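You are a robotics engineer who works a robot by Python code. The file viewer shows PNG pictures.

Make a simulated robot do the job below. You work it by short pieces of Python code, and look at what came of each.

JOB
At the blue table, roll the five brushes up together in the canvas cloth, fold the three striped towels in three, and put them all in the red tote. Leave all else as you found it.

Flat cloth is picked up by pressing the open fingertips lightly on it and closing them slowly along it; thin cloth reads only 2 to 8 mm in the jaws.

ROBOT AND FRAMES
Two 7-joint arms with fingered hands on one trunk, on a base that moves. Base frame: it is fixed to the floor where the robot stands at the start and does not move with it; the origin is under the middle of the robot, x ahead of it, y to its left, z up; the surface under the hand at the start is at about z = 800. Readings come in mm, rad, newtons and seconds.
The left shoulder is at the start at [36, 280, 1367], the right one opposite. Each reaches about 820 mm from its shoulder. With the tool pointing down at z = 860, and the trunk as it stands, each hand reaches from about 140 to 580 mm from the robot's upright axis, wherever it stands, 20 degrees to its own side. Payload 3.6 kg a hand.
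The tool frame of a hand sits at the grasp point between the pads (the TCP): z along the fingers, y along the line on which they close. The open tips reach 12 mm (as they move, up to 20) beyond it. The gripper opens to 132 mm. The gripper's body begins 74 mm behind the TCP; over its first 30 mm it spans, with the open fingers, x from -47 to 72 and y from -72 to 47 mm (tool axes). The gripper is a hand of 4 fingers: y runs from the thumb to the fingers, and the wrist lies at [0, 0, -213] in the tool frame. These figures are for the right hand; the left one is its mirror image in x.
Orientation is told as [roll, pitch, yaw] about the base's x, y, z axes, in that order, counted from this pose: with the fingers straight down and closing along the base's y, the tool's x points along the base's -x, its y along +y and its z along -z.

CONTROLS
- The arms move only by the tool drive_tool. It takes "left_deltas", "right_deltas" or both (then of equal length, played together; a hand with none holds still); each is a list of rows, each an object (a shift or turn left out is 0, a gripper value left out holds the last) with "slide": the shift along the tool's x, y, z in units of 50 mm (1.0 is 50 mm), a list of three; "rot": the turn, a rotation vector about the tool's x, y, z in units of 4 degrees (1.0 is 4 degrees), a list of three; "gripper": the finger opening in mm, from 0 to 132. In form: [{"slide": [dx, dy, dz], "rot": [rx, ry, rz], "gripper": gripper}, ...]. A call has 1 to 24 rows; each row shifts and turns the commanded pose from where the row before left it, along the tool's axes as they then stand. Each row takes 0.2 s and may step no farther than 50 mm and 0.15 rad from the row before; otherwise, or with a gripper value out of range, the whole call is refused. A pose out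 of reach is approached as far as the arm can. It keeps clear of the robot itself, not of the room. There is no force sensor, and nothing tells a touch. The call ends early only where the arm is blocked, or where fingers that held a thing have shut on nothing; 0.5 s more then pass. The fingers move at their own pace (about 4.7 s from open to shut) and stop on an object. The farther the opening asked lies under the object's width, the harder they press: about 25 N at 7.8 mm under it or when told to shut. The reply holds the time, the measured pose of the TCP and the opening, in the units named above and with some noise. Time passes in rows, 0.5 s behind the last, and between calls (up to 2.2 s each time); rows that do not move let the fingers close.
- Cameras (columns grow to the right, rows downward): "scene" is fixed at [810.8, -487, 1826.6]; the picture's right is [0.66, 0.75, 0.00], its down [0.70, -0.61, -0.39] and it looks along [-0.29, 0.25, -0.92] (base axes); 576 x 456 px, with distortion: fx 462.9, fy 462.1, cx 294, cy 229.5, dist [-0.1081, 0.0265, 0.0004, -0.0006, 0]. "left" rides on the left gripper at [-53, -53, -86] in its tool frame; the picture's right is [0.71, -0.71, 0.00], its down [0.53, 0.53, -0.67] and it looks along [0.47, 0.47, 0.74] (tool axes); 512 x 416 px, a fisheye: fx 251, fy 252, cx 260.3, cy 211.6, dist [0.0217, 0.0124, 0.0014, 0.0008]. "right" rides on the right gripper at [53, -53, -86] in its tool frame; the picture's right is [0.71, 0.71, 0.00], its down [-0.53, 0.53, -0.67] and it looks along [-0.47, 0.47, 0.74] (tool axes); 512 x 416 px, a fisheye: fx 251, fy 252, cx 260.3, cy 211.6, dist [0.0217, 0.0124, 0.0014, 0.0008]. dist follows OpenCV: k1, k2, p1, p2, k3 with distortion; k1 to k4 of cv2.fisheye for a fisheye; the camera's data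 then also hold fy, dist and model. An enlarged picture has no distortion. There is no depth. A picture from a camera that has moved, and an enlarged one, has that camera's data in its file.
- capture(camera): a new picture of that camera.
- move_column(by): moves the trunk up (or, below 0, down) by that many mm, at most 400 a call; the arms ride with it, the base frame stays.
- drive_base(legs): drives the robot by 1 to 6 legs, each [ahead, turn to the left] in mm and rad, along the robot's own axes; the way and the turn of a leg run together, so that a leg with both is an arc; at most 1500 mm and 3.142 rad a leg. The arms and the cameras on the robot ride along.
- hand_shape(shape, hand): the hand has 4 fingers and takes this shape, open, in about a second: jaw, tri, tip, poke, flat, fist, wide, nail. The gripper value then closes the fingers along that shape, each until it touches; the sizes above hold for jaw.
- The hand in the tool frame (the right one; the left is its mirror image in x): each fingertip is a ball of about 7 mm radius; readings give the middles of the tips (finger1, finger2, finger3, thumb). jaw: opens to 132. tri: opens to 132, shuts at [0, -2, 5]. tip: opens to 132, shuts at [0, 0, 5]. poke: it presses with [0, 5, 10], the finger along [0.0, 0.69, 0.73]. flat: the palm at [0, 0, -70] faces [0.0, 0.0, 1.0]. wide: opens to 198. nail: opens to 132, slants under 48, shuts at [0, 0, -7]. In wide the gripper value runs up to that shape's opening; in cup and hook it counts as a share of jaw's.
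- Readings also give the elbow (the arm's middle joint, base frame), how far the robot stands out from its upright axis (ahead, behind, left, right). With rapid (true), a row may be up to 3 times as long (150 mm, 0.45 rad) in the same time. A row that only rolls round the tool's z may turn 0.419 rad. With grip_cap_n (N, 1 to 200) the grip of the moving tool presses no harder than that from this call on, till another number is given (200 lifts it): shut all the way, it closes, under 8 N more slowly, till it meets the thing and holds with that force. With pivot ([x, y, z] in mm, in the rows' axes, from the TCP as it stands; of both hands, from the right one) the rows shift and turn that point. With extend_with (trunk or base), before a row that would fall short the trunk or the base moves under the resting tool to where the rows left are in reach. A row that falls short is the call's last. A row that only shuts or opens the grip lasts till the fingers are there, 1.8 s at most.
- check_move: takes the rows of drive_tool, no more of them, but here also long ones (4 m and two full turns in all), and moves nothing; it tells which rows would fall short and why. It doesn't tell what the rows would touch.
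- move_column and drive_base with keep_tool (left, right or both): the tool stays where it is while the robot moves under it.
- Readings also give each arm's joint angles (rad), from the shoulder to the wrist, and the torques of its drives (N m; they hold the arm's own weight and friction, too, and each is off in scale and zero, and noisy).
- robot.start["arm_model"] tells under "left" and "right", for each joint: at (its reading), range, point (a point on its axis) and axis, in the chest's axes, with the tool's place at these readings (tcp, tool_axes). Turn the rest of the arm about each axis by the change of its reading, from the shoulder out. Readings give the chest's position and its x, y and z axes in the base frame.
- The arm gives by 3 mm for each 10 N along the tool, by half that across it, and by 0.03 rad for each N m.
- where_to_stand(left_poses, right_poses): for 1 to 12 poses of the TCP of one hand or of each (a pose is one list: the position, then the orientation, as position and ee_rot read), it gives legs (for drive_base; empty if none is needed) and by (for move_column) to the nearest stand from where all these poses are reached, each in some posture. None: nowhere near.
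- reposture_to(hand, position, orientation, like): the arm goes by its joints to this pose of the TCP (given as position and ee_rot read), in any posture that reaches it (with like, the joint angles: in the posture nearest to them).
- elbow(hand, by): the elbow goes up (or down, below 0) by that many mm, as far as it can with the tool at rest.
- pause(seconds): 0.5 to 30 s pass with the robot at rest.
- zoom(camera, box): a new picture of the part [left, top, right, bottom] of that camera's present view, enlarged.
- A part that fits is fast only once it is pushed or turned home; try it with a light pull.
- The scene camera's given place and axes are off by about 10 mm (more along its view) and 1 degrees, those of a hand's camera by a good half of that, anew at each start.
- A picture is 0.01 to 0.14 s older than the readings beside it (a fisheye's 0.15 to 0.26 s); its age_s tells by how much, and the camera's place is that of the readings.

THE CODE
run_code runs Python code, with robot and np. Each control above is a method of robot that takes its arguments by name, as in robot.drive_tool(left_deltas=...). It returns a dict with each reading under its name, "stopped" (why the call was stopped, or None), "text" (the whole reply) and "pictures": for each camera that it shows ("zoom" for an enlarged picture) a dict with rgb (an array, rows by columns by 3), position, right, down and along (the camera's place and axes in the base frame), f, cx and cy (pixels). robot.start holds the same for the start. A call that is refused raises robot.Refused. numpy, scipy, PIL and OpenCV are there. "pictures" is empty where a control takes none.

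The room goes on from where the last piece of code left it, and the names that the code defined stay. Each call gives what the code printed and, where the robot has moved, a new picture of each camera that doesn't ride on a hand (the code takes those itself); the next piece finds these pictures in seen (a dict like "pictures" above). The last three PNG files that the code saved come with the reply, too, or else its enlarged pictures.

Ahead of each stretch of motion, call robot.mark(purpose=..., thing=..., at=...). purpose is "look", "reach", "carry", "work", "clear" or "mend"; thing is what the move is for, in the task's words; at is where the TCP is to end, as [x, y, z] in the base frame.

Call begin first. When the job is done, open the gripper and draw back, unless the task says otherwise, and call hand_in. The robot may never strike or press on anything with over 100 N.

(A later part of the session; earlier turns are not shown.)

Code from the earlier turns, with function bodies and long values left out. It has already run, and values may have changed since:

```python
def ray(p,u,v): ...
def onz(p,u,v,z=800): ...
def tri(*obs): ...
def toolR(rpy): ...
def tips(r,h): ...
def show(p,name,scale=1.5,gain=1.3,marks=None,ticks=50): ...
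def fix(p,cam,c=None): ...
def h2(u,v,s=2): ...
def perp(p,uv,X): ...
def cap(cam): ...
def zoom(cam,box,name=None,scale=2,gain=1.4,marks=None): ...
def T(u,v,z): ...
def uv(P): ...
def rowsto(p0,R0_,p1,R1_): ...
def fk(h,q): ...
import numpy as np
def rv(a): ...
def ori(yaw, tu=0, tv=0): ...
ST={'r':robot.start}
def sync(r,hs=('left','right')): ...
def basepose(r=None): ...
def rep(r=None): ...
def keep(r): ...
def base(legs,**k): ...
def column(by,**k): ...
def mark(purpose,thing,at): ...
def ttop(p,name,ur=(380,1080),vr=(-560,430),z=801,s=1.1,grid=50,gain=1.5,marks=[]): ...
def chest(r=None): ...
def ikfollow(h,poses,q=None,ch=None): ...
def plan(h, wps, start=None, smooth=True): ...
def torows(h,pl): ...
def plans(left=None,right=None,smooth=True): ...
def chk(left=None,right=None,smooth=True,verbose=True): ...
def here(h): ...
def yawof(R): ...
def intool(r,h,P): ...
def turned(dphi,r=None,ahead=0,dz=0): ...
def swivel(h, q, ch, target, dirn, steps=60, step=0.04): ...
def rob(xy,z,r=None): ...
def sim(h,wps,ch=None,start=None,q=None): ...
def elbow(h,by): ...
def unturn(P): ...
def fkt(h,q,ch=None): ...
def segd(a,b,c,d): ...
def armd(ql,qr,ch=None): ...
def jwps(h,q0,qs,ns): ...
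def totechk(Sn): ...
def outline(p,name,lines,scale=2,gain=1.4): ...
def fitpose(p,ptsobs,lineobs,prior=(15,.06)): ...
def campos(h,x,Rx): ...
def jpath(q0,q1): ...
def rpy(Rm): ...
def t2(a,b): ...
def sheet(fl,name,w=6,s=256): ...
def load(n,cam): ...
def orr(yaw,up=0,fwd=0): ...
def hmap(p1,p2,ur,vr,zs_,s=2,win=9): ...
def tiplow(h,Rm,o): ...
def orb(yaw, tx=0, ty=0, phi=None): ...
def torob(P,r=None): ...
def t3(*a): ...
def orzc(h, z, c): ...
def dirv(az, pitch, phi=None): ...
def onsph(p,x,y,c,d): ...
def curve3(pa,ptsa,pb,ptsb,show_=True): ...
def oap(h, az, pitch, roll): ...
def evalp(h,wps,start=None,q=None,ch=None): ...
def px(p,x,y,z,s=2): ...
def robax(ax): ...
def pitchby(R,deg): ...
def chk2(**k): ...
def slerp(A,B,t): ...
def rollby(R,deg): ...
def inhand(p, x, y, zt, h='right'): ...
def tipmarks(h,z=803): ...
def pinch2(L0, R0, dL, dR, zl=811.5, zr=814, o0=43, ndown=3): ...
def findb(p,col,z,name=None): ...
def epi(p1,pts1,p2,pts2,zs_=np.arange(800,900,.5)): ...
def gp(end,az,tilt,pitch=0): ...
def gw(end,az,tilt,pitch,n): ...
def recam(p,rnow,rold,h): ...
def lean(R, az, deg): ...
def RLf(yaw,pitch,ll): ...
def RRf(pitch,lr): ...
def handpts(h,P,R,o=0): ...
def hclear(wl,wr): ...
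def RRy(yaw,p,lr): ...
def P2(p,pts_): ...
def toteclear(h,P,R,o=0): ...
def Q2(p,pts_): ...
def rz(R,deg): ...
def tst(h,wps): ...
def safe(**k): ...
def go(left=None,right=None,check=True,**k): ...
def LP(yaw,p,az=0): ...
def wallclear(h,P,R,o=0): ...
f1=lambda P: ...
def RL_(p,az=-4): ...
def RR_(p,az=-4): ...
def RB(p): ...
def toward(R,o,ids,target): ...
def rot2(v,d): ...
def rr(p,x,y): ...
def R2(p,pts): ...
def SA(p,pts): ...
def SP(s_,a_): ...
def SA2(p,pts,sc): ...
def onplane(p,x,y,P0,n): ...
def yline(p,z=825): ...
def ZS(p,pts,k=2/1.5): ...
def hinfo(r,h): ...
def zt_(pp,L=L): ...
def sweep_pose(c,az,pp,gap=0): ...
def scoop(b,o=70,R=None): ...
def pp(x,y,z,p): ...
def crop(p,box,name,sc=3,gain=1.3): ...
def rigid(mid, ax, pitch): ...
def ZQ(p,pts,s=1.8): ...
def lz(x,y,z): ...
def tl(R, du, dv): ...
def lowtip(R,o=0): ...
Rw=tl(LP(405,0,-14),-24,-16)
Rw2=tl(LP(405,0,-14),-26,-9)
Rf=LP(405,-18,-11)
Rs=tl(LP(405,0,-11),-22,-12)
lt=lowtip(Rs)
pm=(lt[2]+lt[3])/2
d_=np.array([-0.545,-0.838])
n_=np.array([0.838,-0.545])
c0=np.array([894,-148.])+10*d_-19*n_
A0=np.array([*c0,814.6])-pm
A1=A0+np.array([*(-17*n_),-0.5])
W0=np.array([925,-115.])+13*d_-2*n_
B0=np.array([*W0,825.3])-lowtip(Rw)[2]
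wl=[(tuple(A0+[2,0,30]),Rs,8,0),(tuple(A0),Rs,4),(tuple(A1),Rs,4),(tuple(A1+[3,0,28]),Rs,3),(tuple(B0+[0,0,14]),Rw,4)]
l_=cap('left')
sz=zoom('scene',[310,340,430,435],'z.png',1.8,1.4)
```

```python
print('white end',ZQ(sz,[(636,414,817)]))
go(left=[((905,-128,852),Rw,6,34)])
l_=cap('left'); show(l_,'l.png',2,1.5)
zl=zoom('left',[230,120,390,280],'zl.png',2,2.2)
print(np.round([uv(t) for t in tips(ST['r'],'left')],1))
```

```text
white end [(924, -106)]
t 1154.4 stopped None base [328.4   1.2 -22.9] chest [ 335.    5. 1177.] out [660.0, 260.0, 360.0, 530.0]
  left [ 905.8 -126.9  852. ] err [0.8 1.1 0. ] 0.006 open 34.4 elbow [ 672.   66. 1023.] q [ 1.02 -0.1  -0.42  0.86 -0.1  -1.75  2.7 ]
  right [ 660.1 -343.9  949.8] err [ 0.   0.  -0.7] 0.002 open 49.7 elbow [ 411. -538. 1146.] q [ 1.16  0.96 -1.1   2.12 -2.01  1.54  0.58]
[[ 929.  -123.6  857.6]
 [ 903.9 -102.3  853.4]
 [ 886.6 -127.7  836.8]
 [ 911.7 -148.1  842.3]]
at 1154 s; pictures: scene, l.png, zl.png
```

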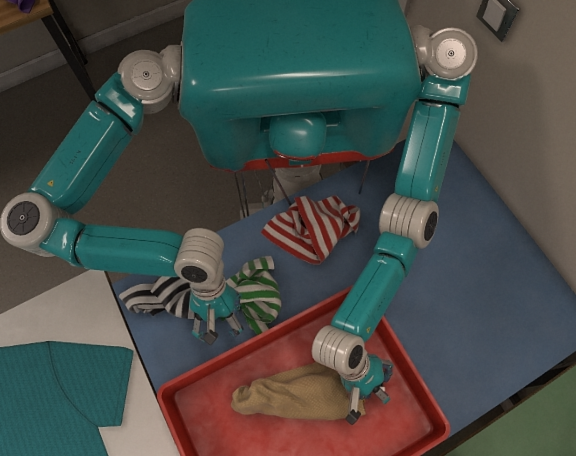

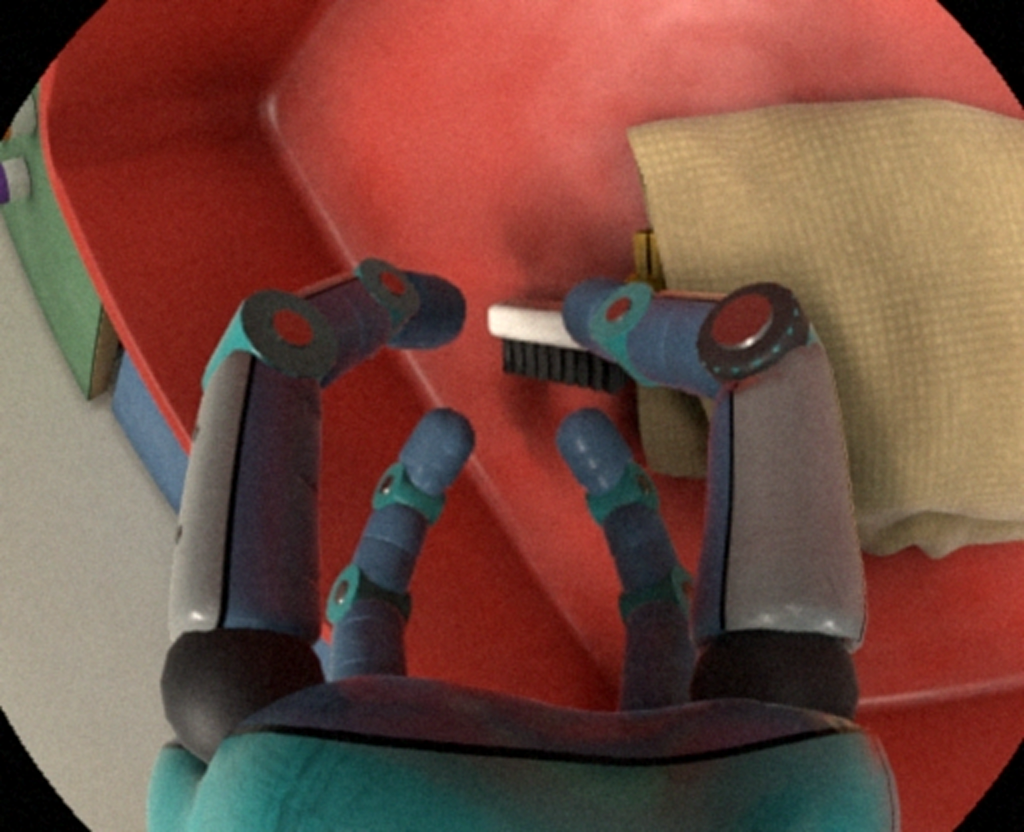

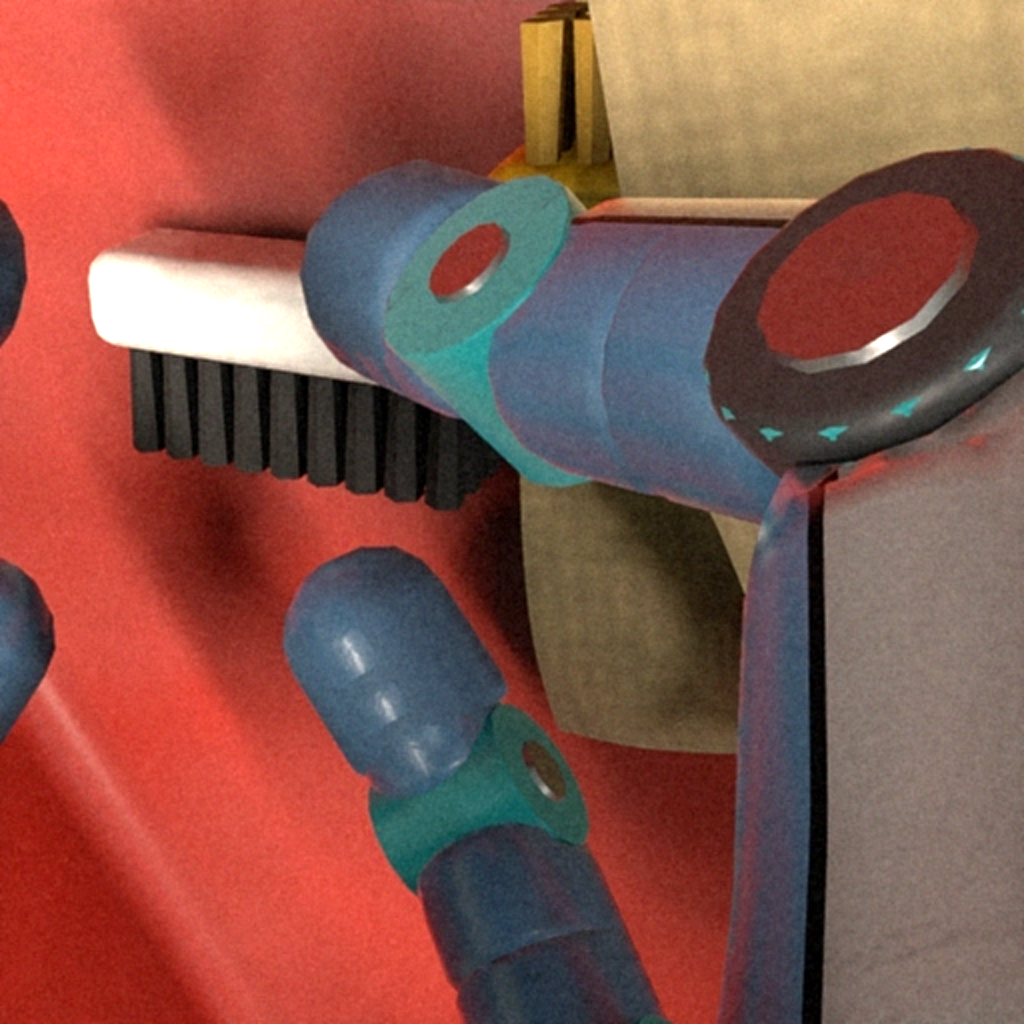

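```python
Pw=t3((l_,489,320),(sz,636/0.9,414/0.9))
print(Q2(l_,[(489,320,820),(565,330,820),(489,320,824),(640,390,810),(650,472,809),(700,477,809),(628,130,812)]))
for du,dv in ((-24,-16),(-28,-24),(-32,-26)):
    R_=tl(LP(405,0,-14),du,dv); lt=lowtip(R_,8); pm=(lt[0]+lt[3])/2
    P_=np.array([*(np.array([923,-107.])-12*d_),818])-pm
    print(du,dv,np.round(lt,1).tolist(),np.round(P_),toteclear('left',P_,R_,8))
    tst('left',[(tuple(P_+[0,0,20]),R_,5),(tuple(P_),R_,3)])
```

```text
uv [ 923. -107.  818.] rob [590. 132. 818.] [0.5, 0.5]
[(923, -108), (910, -128), (923, -111), (884, -134), (858, -124), (852, -139), (946, -167)]
-24 -16 [[-7.9, 0.5, -9.2], [-0.0, 11.9, -2.1], [11.9, 2.2, 0.4], [4.0, -9.2, -6.7]] [931. -93. 826.] -12
left q [ 0.97 -0.04 -0.42  0.86 -0.09 -1.67  2.67] elbow vmax 90 zmin 1010 rob [ 291.  218. 1010.] err 0.0 ['every row is in reach']
-28 -24 [[-7.2, 1.6, -9.6], [-0.2, 12.1, -0.5], [11.8, 2.3, 1.6], [4.7, -8.2, -7.5]] [931. -94. 827.] -12
left q [ 1.05 -0.1  -0.48  0.67 -0.17 -1.66  2.73] elbow vmax 72 zmin 1024 rob [ 296.  193. 1029.] err 0.1 ['every row is in reach']
-32 -26 [[-6.5, 2.0, -10.0], [-0.1, 12.1, -0.0], [11.6, 2.2, 2.5], [5.2, -7.9, -7.5]] [930. -94. 827.] -10
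left q [ 1.04 -0.11 -0.53  0.67 -0.22 -1.66  2.77] elbow vmax 72 zmin 1022 rob [ 292.  189. 1025.] err 0.1 ['every row is in reach']
at 1154 s; pictures: scene
```

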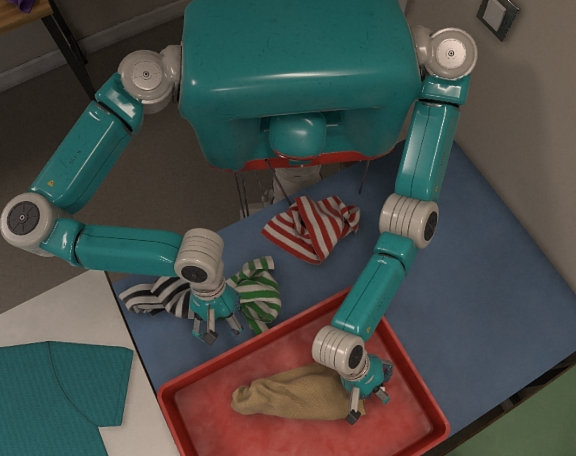

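```python
lt=lowtip(Rw); pm=(lt[0]+lt[3])/2
W0=np.array([923,-107.5])+17*d_-2*n_
B0=np.array([*W0,822.3])-pm
B1=np.array([*(W0+35*d_),822.3])-(lambda l:(l[0]+l[3])/2)(lowtip(Rw2))
B2=np.array([*(W0+35*d_-31*d_),846])-pm
wl=[(tuple(B0+[0,0,14]),Rw,6,0),(tuple(B0),Rw,3),(tuple(B1),Rw2,7),(tuple(B1+[0,0,16]),Rw2,2),(tuple(B2),Rw,4,22)]
tst('left',wl); print([toteclear('left',w[0],w[1],0) for w in wl],toteclear('left',wl[-1][0],Rw,22))
mark('mend','white brush',tuple(B1))
go(left=wl,smooth=False)
l_=cap('left'); show(l_,'l.png',2,1.5)
sz=zoom('scene',[215,320,455,456],'z.png',1.8,1.3)
print(np.round([uv(t) for t in tips(ST['r'],'left')],1))
```

```text
left q [ 1.02 -0.09 -0.42  0.86 -0.1  -1.74  2.7 ] elbow vmax 73 zmin 1001 rob [ 293.  197. 1023.] err 0.0 ['every row is in reach']
[8, 8, 32, 32, 12] 8
t 1160.0 stopped None base [328.4   1.2 -22.9] chest [ 334.    5. 1177.] out [660.0, 260.0, 360.0, 530.0]
  left [ 910.1 -121.   852.6] err [-0.3  0.7 -0. ] 0.006 open 21.4 elbow [ 677.   71. 1022.] q [ 1.02 -0.09 -0.43  0.88 -0.09 -1.75  2.69]
  right [ 660.1 -344.   949.5] err [-0.1 -0.1 -1. ] 0.002 open 49.7 elbow [ 410. -538. 1146.] q [ 1.16  0.96 -1.1   2.12 -2.01  1.54  0.58]
[[ 927.5 -117.5  855.6]
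 [ 909.  -101.5  851.7]
 [ 895.8 -120.9  840.5]
 [ 916.2 -136.1  843.6]]
at 1160 s; pictures: scene, l.png, z.png
```

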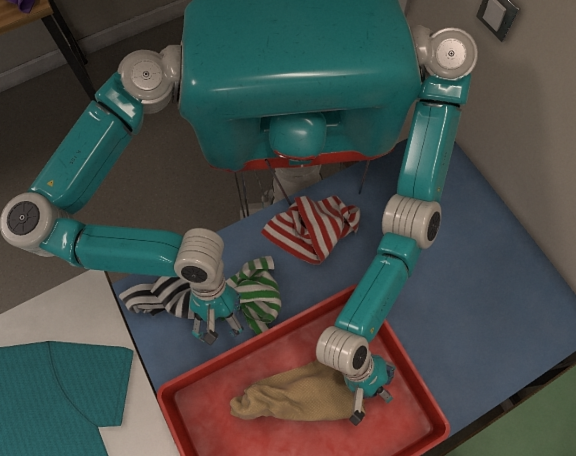

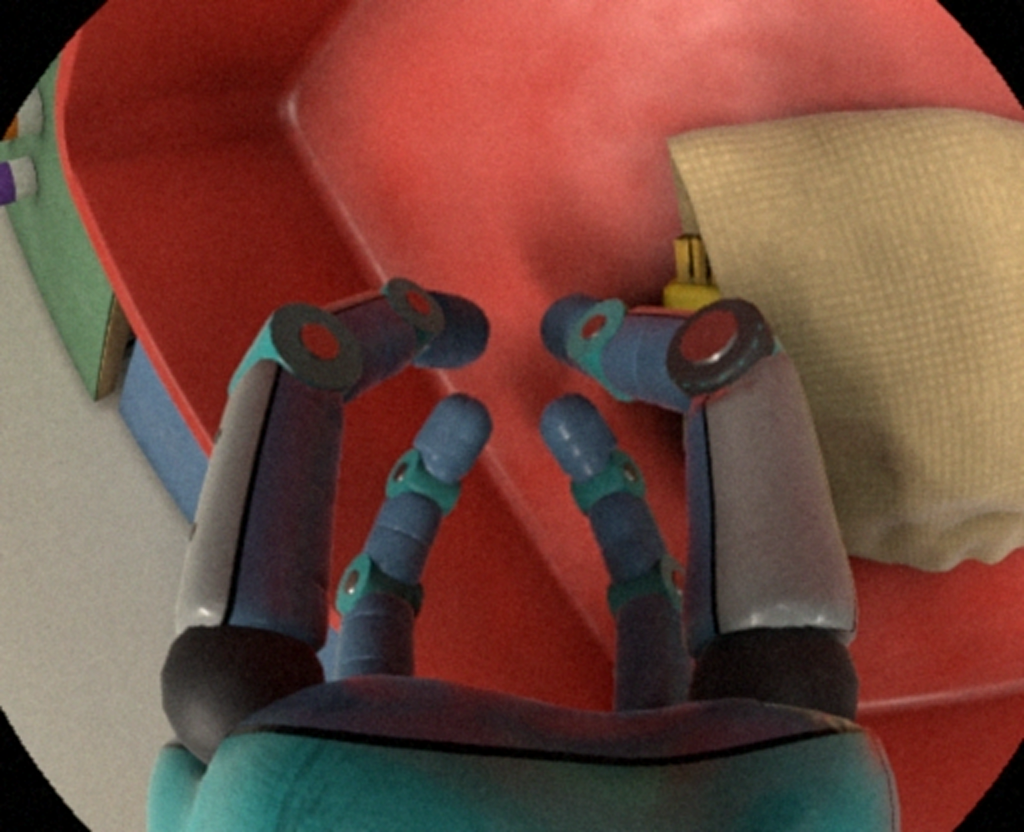

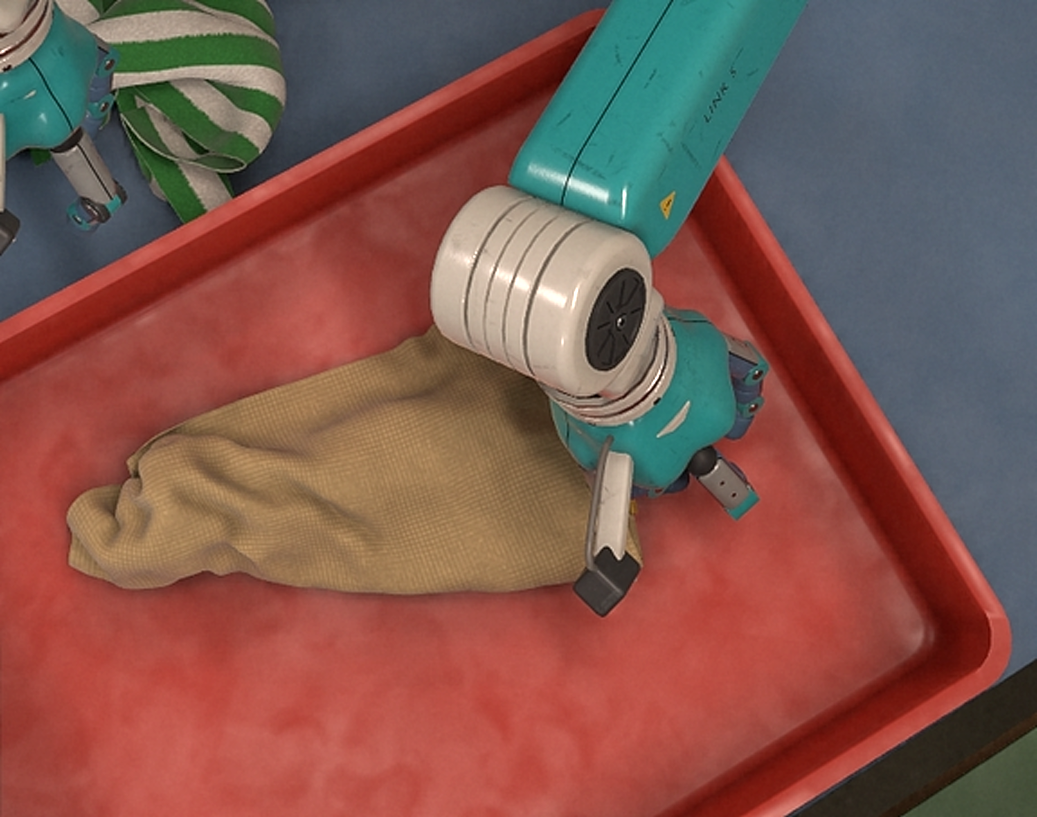

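```python
Rf=tl(LP(405,0,-11),-18,2)
wl=[((885,-148,868),Rf,6,52)]
tst('left',wl); print(toteclear('left',wl[0][0],Rf,52))
go(left=wl)
l_=cap('left'); show(l_,'l.png',2,1.5)
zl=zoom('left',[180,70,360,250],'zl.png',2,2.0)
sz=zoom('scene',[215,320,455,456],'z.png',1.8,1.3)
```

```text
left q [ 0.89 -0.08 -0.3   1.17  0.03 -1.74  2.71] elbow vmax 91 zmin 991 rob [275. 214. 991.] err 0.0 ['every row is in reach']
18
t 1162.1 stopped None base [328.4   1.2 -22.9] chest [ 335.    5. 1177.] out [640.0, 260.0, 350.0, 530.0]
  left [ 885.7 -147.2  868. ] err [0.7 0.8 0. ] 0.005 open 51.1 elbow [664.  92. 990.] q [ 0.88 -0.08 -0.29  1.19  0.02 -1.74  2.7 ]
  right [ 660.  -343.9  949.5] err [-0.1 -0.  -1. ] 0.002 open 49.7 elbow [ 410. -538. 1146.] q [ 1.16  0.96 -1.1   2.12 -2.01  1.54  0.58]
at 1162 s; pictures: scene, l.png, zl.png, z.png
```

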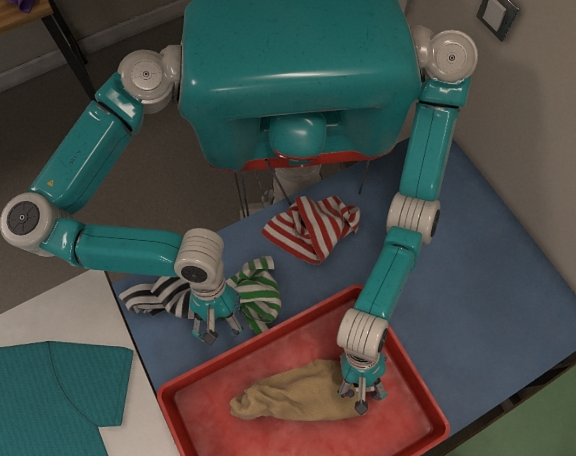

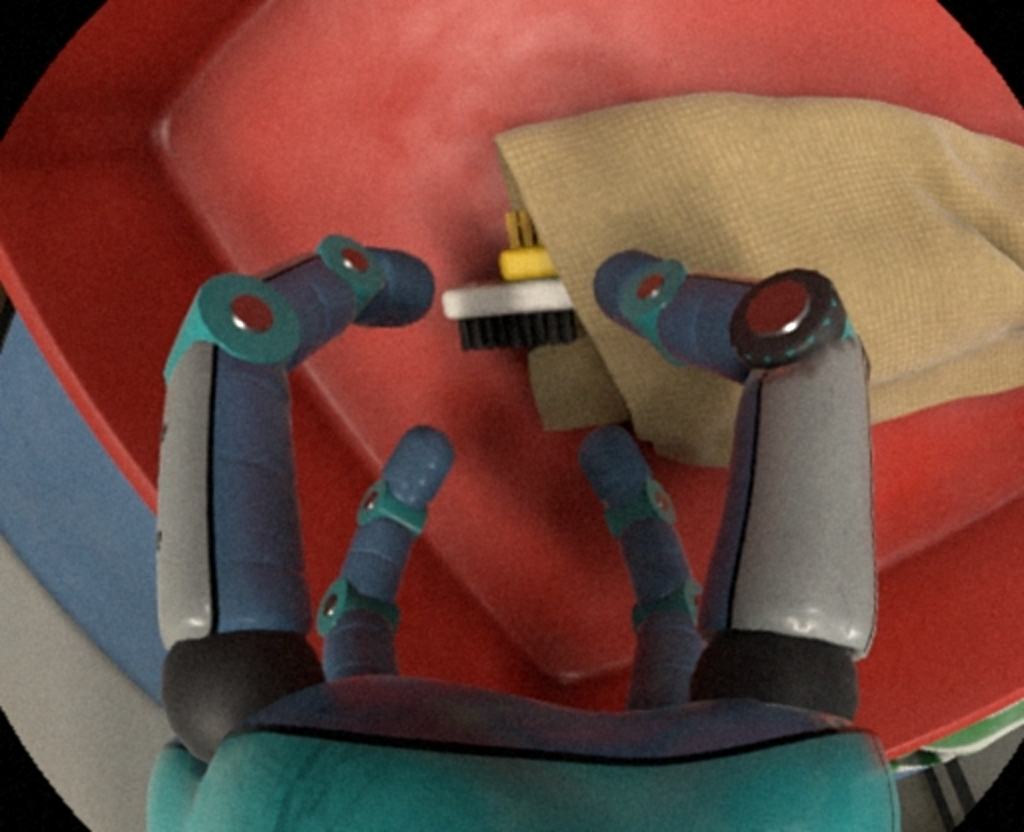

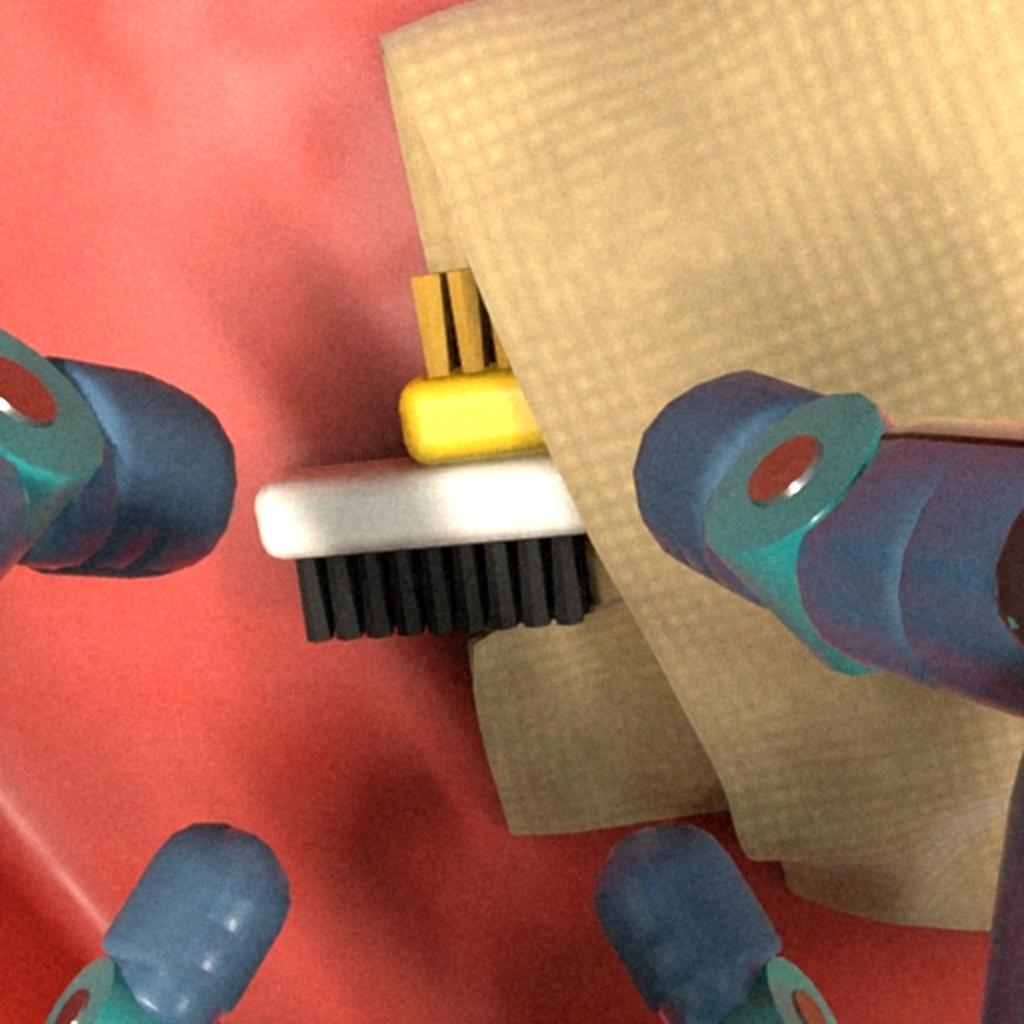

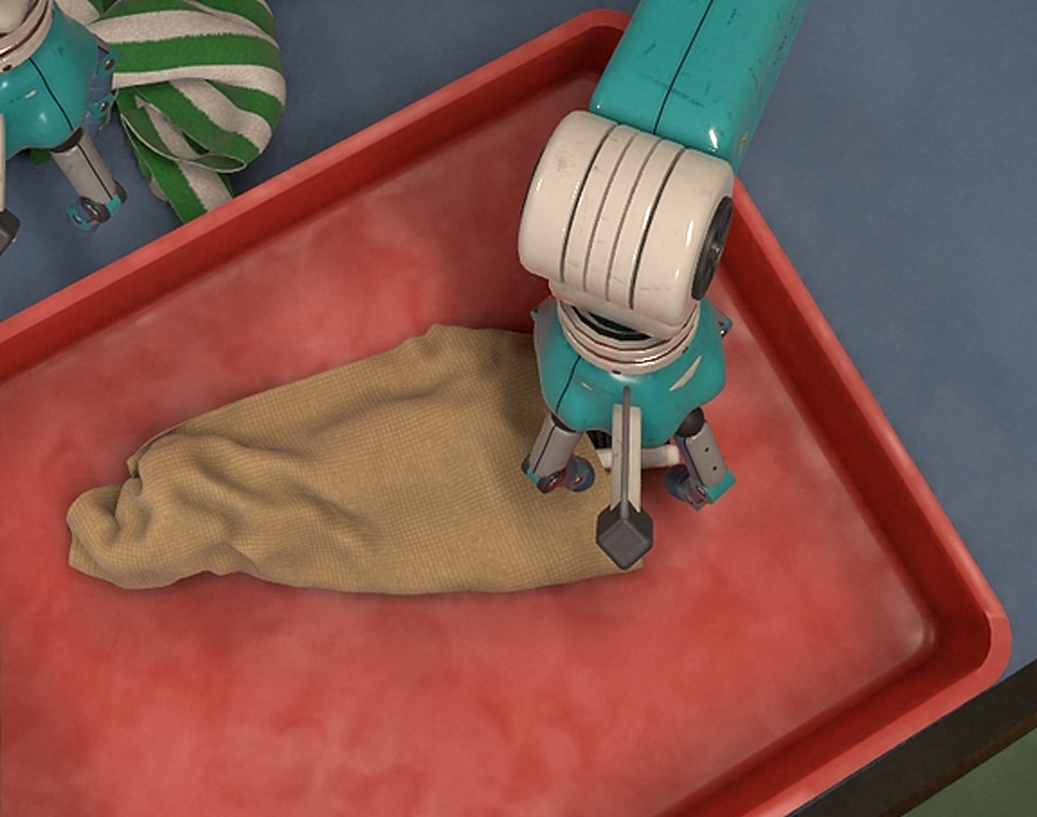

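```python
print('white',Q2(l_,[(443,303,818),(565,292,820)]),'yellow',Q2(l_,[(500,266,820)]),'flap',Q2(l_,[(528,352,810),(543,430,809),(628,420,809),(590,335,810)]),'far',Q2(l_,[(497,137,812),(700,95,815)]))
Ew=np.array(Q2(l_,[(443,303,818)])[0],float); Fw=np.array(Q2(l_,[(565,292,820)])[0],float)
d_=(Fw-Ew)/np.linalg.norm(Fw-Ew); n_=np.array([-d_[1],d_[0]]); print(d_,n_)
Rp=tl(LP(405,0,-9),-22,-13)
lt=lowtip(Rp,7); pm=(lt[0]+lt[3])/2; print(np.round(lt,1))
C0=np.array([*(Ew-14*d_+1*n_),816.5])-pm
C1=np.array([*(Ew+19*d_+1*n_),817.5])-pm
wl=[(tuple(C0+[-2,-3,26]),Rp,8,7),(tuple(C0),Rp,3),(tuple(C1),Rp,7)]
tst('left',wl); print([toteclear('left',w[0],w[1],7) for w in wl],np.round(C0),np.round(C1))
```

```text
white [(910, -127), (893, -161)] yellow [(910, -149)] flap [(881, -139), (854, -128), (843, -156), (876, -159)] far [(944, -168), (923, -225)]
[-0.447 -0.894] [ 0.894 -0.447]
[[-7.5 -0.8 -8.8]
 [-0.8 11.2 -3.2]
 [11.2  3.  -0.2]
 [ 4.5 -9.  -5.9]]
left q [ 1.04 -0.14 -0.37  0.73 -0.09 -1.62  2.81] elbow vmax 91 zmin 994 rob [ 291.  182. 1028.] err 0.0 ['every row is in reach']
[0, -3, 27] [ 919. -110.  824.] [ 904. -140.  825.]
at 1162 s; pictures: scene
```

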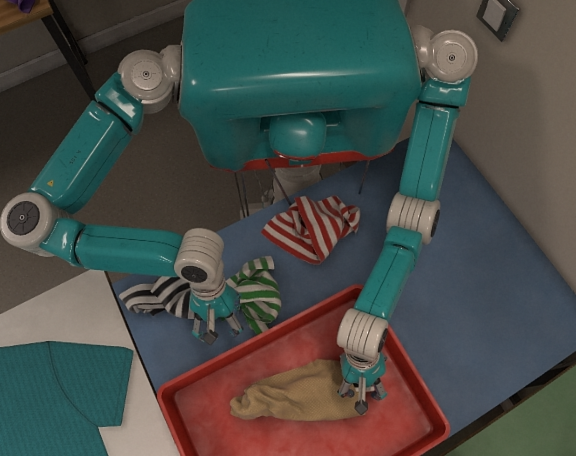

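```python
Rp0=tl(LP(405,0,-9),-24,-20)
pm0=(lambda l:(l[0]+l[3])/2)(lowtip(Rp0,7))
C0=np.array([*(Ew-12*d_+1*n_),816.0])-pm0
C1=np.array([*(Ew+21*d_+2*n_),817.5])-pm
wl=[(tuple(C0+[-2,-3,26]),Rp0,8,7),(tuple(C0),Rp0,3),(tuple(C1),Rp,7),(tuple(C1+np.array([*(-8*d_),4])),Rp,2),((872,-140,866),Rf,6,40)]
tst('left',wl); print([toteclear('left',w[0],w[1],7) for w in wl],toteclear('left',wl[-1][0],Rf,40))
mark('mend','white brush',tuple(C1))
go(left=wl[:4],smooth=False)
go(left=wl[4:])
l_=cap('left'); show(l_,'l.png',2,1.5)
zl=zoom('left',[180,70,360,250],'zl.png',2,2.0)
sz=zoom('scene',[215,320,455,456],'z.png',1.8,1.3)
```

```text
Traceback (most recent call last):
  File "code513", line 6, in <module>
    tst('left',wl); print([toteclear('left',w[0],w[1],7) for w in wl],toteclear('left',wl[-1][0],Rf,40))
    ~~~^^^^^^^^^^^
  File "code293", line 2, in tst
    Q,E,e=evalp(h,wps);print(h,'q',np.round(Q[-1],2),'elbow vmax',round(E[:,1].max()),'zmin',round(E[:,2].min()),'rob',np.round(torob(T(*E[-1]))),'err',round(e,1),[s[:170] for s in chk2(**{h:wps})])
                                                                                                                                                                                     ~~~~^^^^^^^^^^^
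  File "code151", line 3, in chk2
    r=robot.check_move(**{h+'_deltas':torows(h,pl_) for h,pl_ in o.items()})
Refused: the rows must be a list of 1 to 24 entries
at 1162 s; pictures: none, as the robot has not moved
```

```python
tst('left',wl[:4]); print([toteclear('left',w[0],w[1],7) for w in wl],toteclear('left',wl[-1][0],Rf,40))
assert min(toteclear('left',w[0],w[1],7) for w in wl)>=0
mark('mend','white brush',tuple(C1))
go(left=wl[:4],smooth=False)
go(left=wl[4:])
l_=cap('left'); show(l_,'l.png',2,1.5)
zl=zoom('left',[180,70,360,250],'zl.png',2,2.0)
sz=zoom('scene',[215,320,455,456],'z.png',1.8,1.3)
```

```text
left q [ 1.03 -0.13 -0.37  0.76 -0.09 -1.64  2.79] elbow vmax 89 zmin 996 rob [ 291.  188. 1026.] err 0.1 ['every row is in reach']
[8, 5, 29, 22, 19] 12
t 1166.6 stopped None base [328.4   1.2 -22.9] chest [ 335.    5. 1177.] out [660.0, 260.0, 360.0, 530.0]
  left [ 907.7 -133.5  828.4] err [ 0.3  1.2 -0.5] 0.008 open 7.4 elbow [ 668.   63. 1021.] q [ 1.01 -0.13 -0.35  0.8  -0.11 -1.65  2.78]
  right [ 660.1 -344.   949.5] err [-0.1 -0.1 -1. ] 0.002 open 49.7 elbow [ 410. -538. 1146.] q [ 1.16  0.96 -1.1   2.12 -2.01  1.54  0.58]
t 1168.4 stopped None base [328.4   1.2 -22.9] chest [ 334.    5. 1176.] out [620.0, 260.0, 350.0, 530.0]
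  left [ 872.3 -138.3  866. ] err [0.3 1.7 0. ] 0.010 open 40.3 elbow [658. 100. 977.] q [ 0.83 -0.07 -0.32  1.28  0.03 -1.79  2.7 ]
  right [ 660.  -344.   949.5] err [-0.2 -0.1 -1. ] 0.002 open 49.7 elbow [ 410. -538. 1146.] q [ 1.16  0.96 -1.1   2.12 -2.01  1.54  0.58]
at 1168 s; pictures: scene, l.png, zl.png, z.png
```

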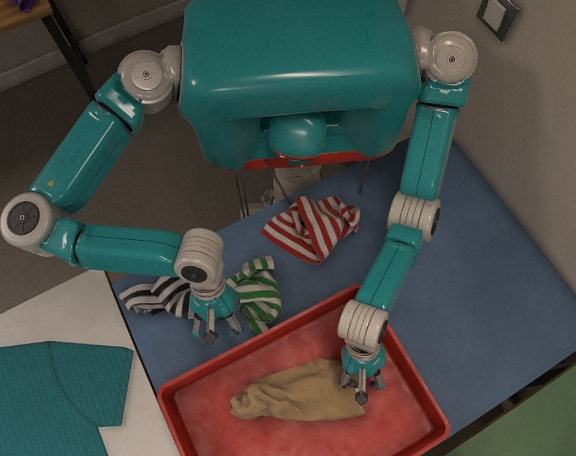

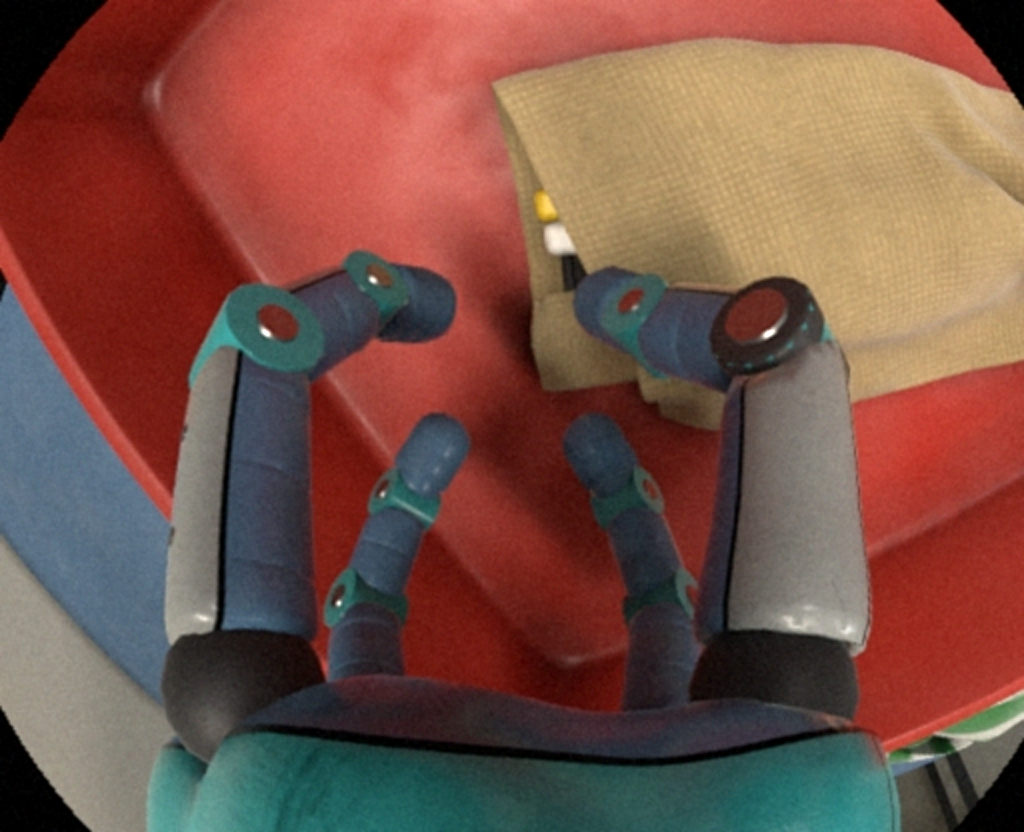

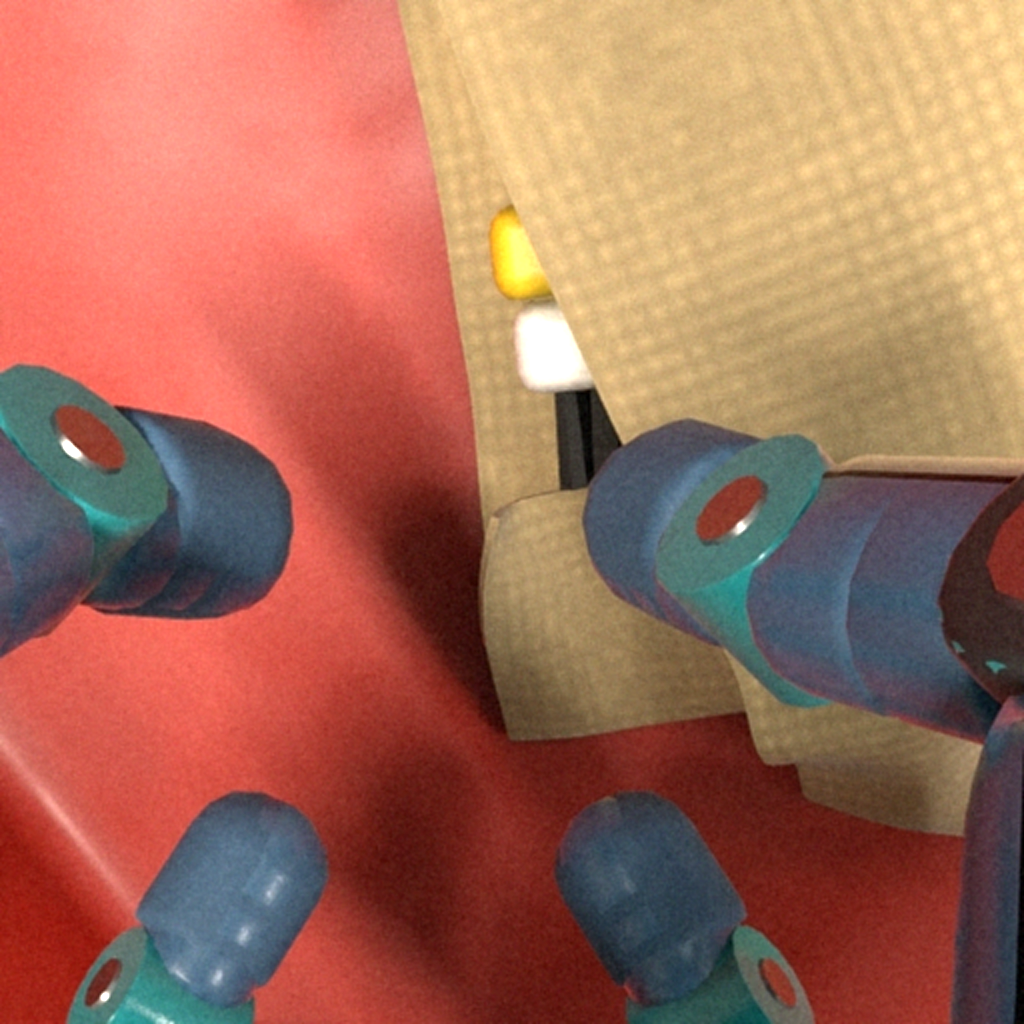

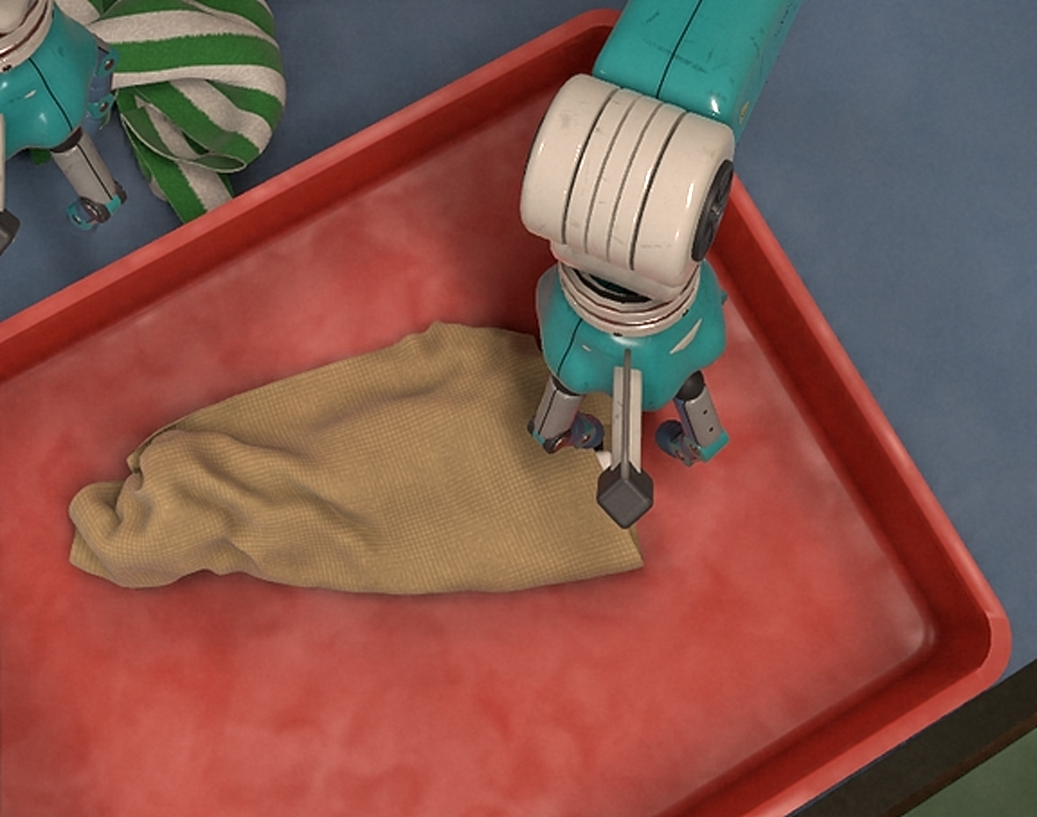

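```python
def q2f(p,pts): return [np.round(uv(onplane(p,x/2,y/2,z))[:2],1) for x,y,z in pts]
try: print(q2f(l_,[(537,299,809)]))
except Exception as e:
    print(e)
print('corner',Q2(l_,[(537,299,808),(531,335,813),(543,390,809),(640,378,809),(575,290,810)]))
print('white',Q2(l_,[(545,240,820),(565,288,817)]),'outer edge',Q2(l_,[(553,205,822),(585,270,820),(637,365,812),(645,402,807)]),'far',Q2(l_,[(493,85,812)]))
print('zoom',Q2(zl,[(492,520,808),(482,600,813),(510,740,809),(745,712,809),(585,490,810)]))
```

```text
onplane() missing 1 required positional argument: 'n'
corner [(881, -142), (873, -135), (854, -127), (842, -157), (878, -154)]
white [(896, -156), (881, -153)] outer edge [(903, -163), (883, -161), (848, -159), (833, -155)] far [(944, -167)]
zoom [(880, -141), (873, -136), (854, -127), (841, -156), (877, -153)]
at 1168 s; pictures: none, as the robot has not moved
```

```python
n1=np.array([0.874,-0.486]); d1=np.array([-0.486,-0.874]); cor=np.array([881,-142.])
Rq=LP(405,-5,-1)
lt=lowtip(Rq,24); print(np.round(lt,1))
fr=lt[3]  # far-right tip
Pq=np.array([*(cor-9.5*n1+12.5*d1),815.7])-fr
for t in lt: print(np.round([(Pq+t-[*cor,0])[:2]@n1,(Pq+t-[*cor,0])[:2]@d1,(Pq+t)[2]],1))
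wl=[(tuple(Pq+[0,0,20]),Rq,4,24),(tuple(Pq),Rq,3,24)]
tst('left',wl); print([toteclear('left',w[0],w[1],24) for w in wl])
assert min(toteclear('left',w[0],w[1],24) for w in wl)>=0
mark('reach','canvas cloth',tuple(Pq))
go(left=wl)
print(np.round([uv(t) for t in tips(ST['r'],'left')],1))
l_=cap('left'); show(l_,'l.png',2,1.7)
zl=zoom('left',[190,110,350,270],'zl.png',2,2.3)
```

```text
[[-17.3  -7.   -6.2]
 [ -6.4  17.5  -6.2]
 [ 18.1   6.7  -3.8]
 [  7.2 -17.9  -3.8]]
[-36.2  14.9 813.4]
[-38.6 -11.8 813.4]
[-11.9 -14.3 815.7]
[ -9.5  12.5 815.7]
left q [ 0.84 -0.11 -0.18  1.08  0.1  -1.77  2.8 ] elbow vmax 97 zmin 978 rob [266. 211. 981.] err 0.0 ['every row is in reach']
[8, 8]
t 1170.4 stopped None base [328.4   1.2 -22.9] chest [ 335.    5. 1176.] out [640.0, 260.0, 350.0, 530.0]
  left [ 859.7 -129.1  819.3] err [ 0.2  1.3 -0.2] 0.009 open 23.9 elbow [654.  93. 979.] q [ 0.84 -0.11 -0.17  1.1   0.09 -1.78  2.79]
  right [ 660.1 -344.   949.5] err [-0.1 -0.1 -1. ] 0.002 open 49.7 elbow [ 410. -538. 1146.] q [ 1.16  0.96 -1.1   2.12 -2.01  1.54  0.58]
[[ 877.1 -123.1  815.1]
 [ 853.9 -112.2  813.9]
 [ 843.4 -135.6  813.6]
 [ 865.9 -146.4  815.5]]
at 1170 s; pictures: scene, l.png, zl.png
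```

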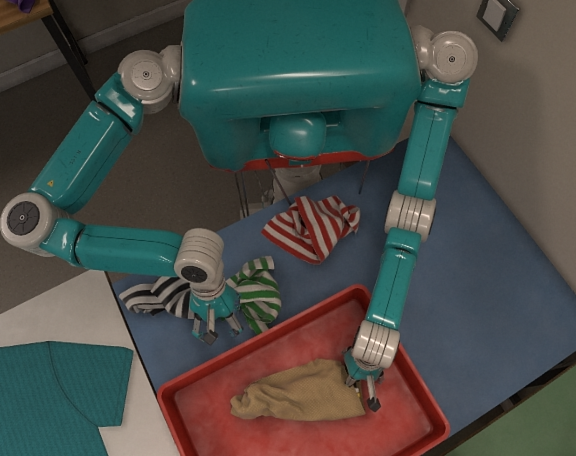

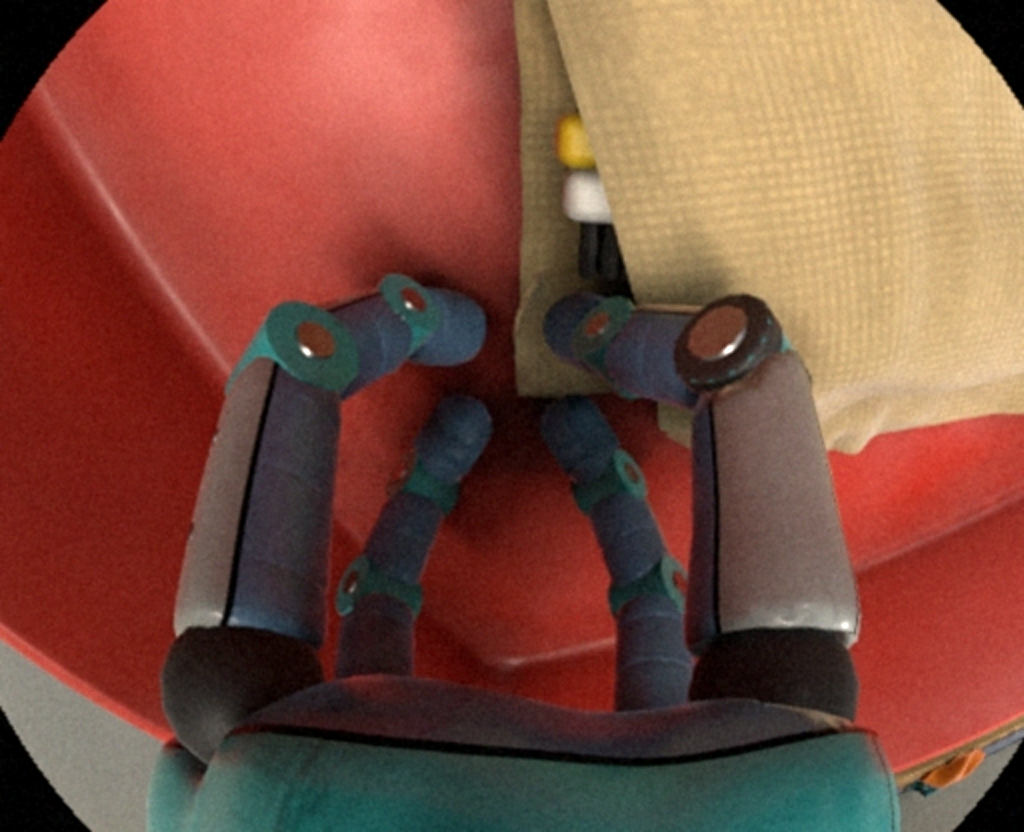

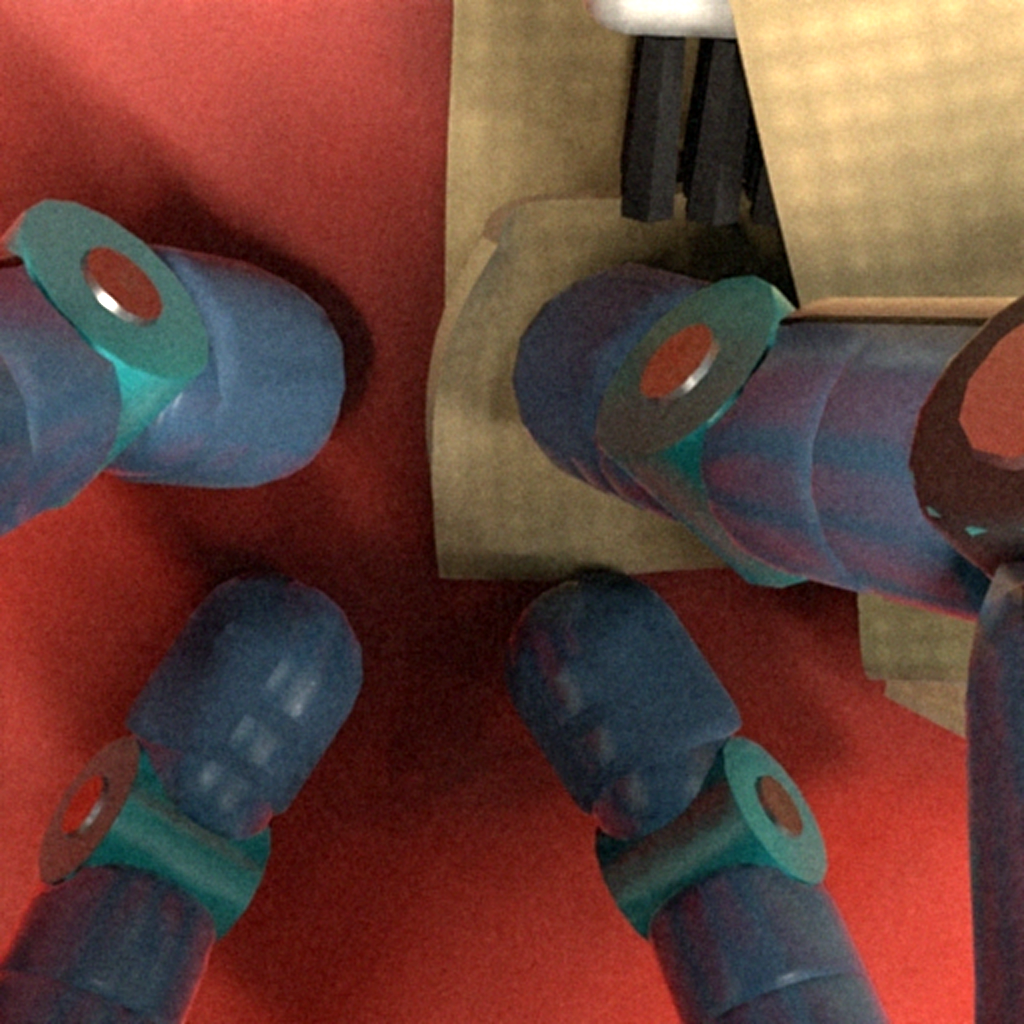

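```python
Pq2=Pq+np.array([*(3*d1+2*n1),-1.6])
mark('work','canvas cloth',(925,-160,840))
go(left=[(tuple(Pq2),Rq,2,24),(tuple(Pq2+np.array([*(1*d1),-0.3])),Rq,5,0),(None,None,3)],smooth=False,check=False,grip_cap_n=7)
print(ST['r']['left_fingertips'])
l0=cap('left'); show(l0,'l0.png',2,1.7)
go(left=[(tuple(Pq2+np.array([*(8*n1),20])),LP(405,-9,-2),4)])
l_=cap('left'); show(l_,'l.png',2,1.7)
sz=zoom('scene',[215,320,455,456],'z.png',1.8,1.3)
```

```text
t 1173.7 stopped None base [328.4   1.2 -22.9] chest [ 334.    5. 1176.] out [640.0, 260.0, 360.0, 530.0]
  left [ 860.4 -133.   819.1] err [1.2 1.9 1.5] 0.008 open 0.0 elbow [655.  90. 982.] q [ 0.85 -0.12 -0.17  1.08  0.09 -1.76  2.79]
  right [ 659.8 -343.8  949.6] err [-0.3  0.  -0.9] 0.002 open 49.7 elbow [ 410. -538. 1146.] q [ 1.16  0.96 -1.1   2.12 -2.01  1.54  0.58]
[[-7.2, 0.1, 7.2], [0.0, 5.1, 6.3], [5.6, 0.0, 7.0], [-0.2, -5.2, 5.7]]
t 1175.0 stopped None base [328.4   1.2 -22.9] chest [ 334.    5. 1176.] out [640.0, 260.0, 350.0, 530.0]
  left [ 866.8 -136.2  837.7] err [ 0.   1.8 -0.2] 0.011 open 0.0 elbow [654.  94. 979.] q [ 0.84 -0.11 -0.18  1.16  0.08 -1.77  2.78]
  right [ 659.9 -343.9  949.6] err [-0.2 -0.  -0.9] 0.002 open 49.7 elbow [ 410. -538. 1146.] q [ 1.16  0.96 -1.1   2.12 -2.01  1.54  0.58]
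at 1175 s; pictures: scene, l0.png, l.png, z.png
```

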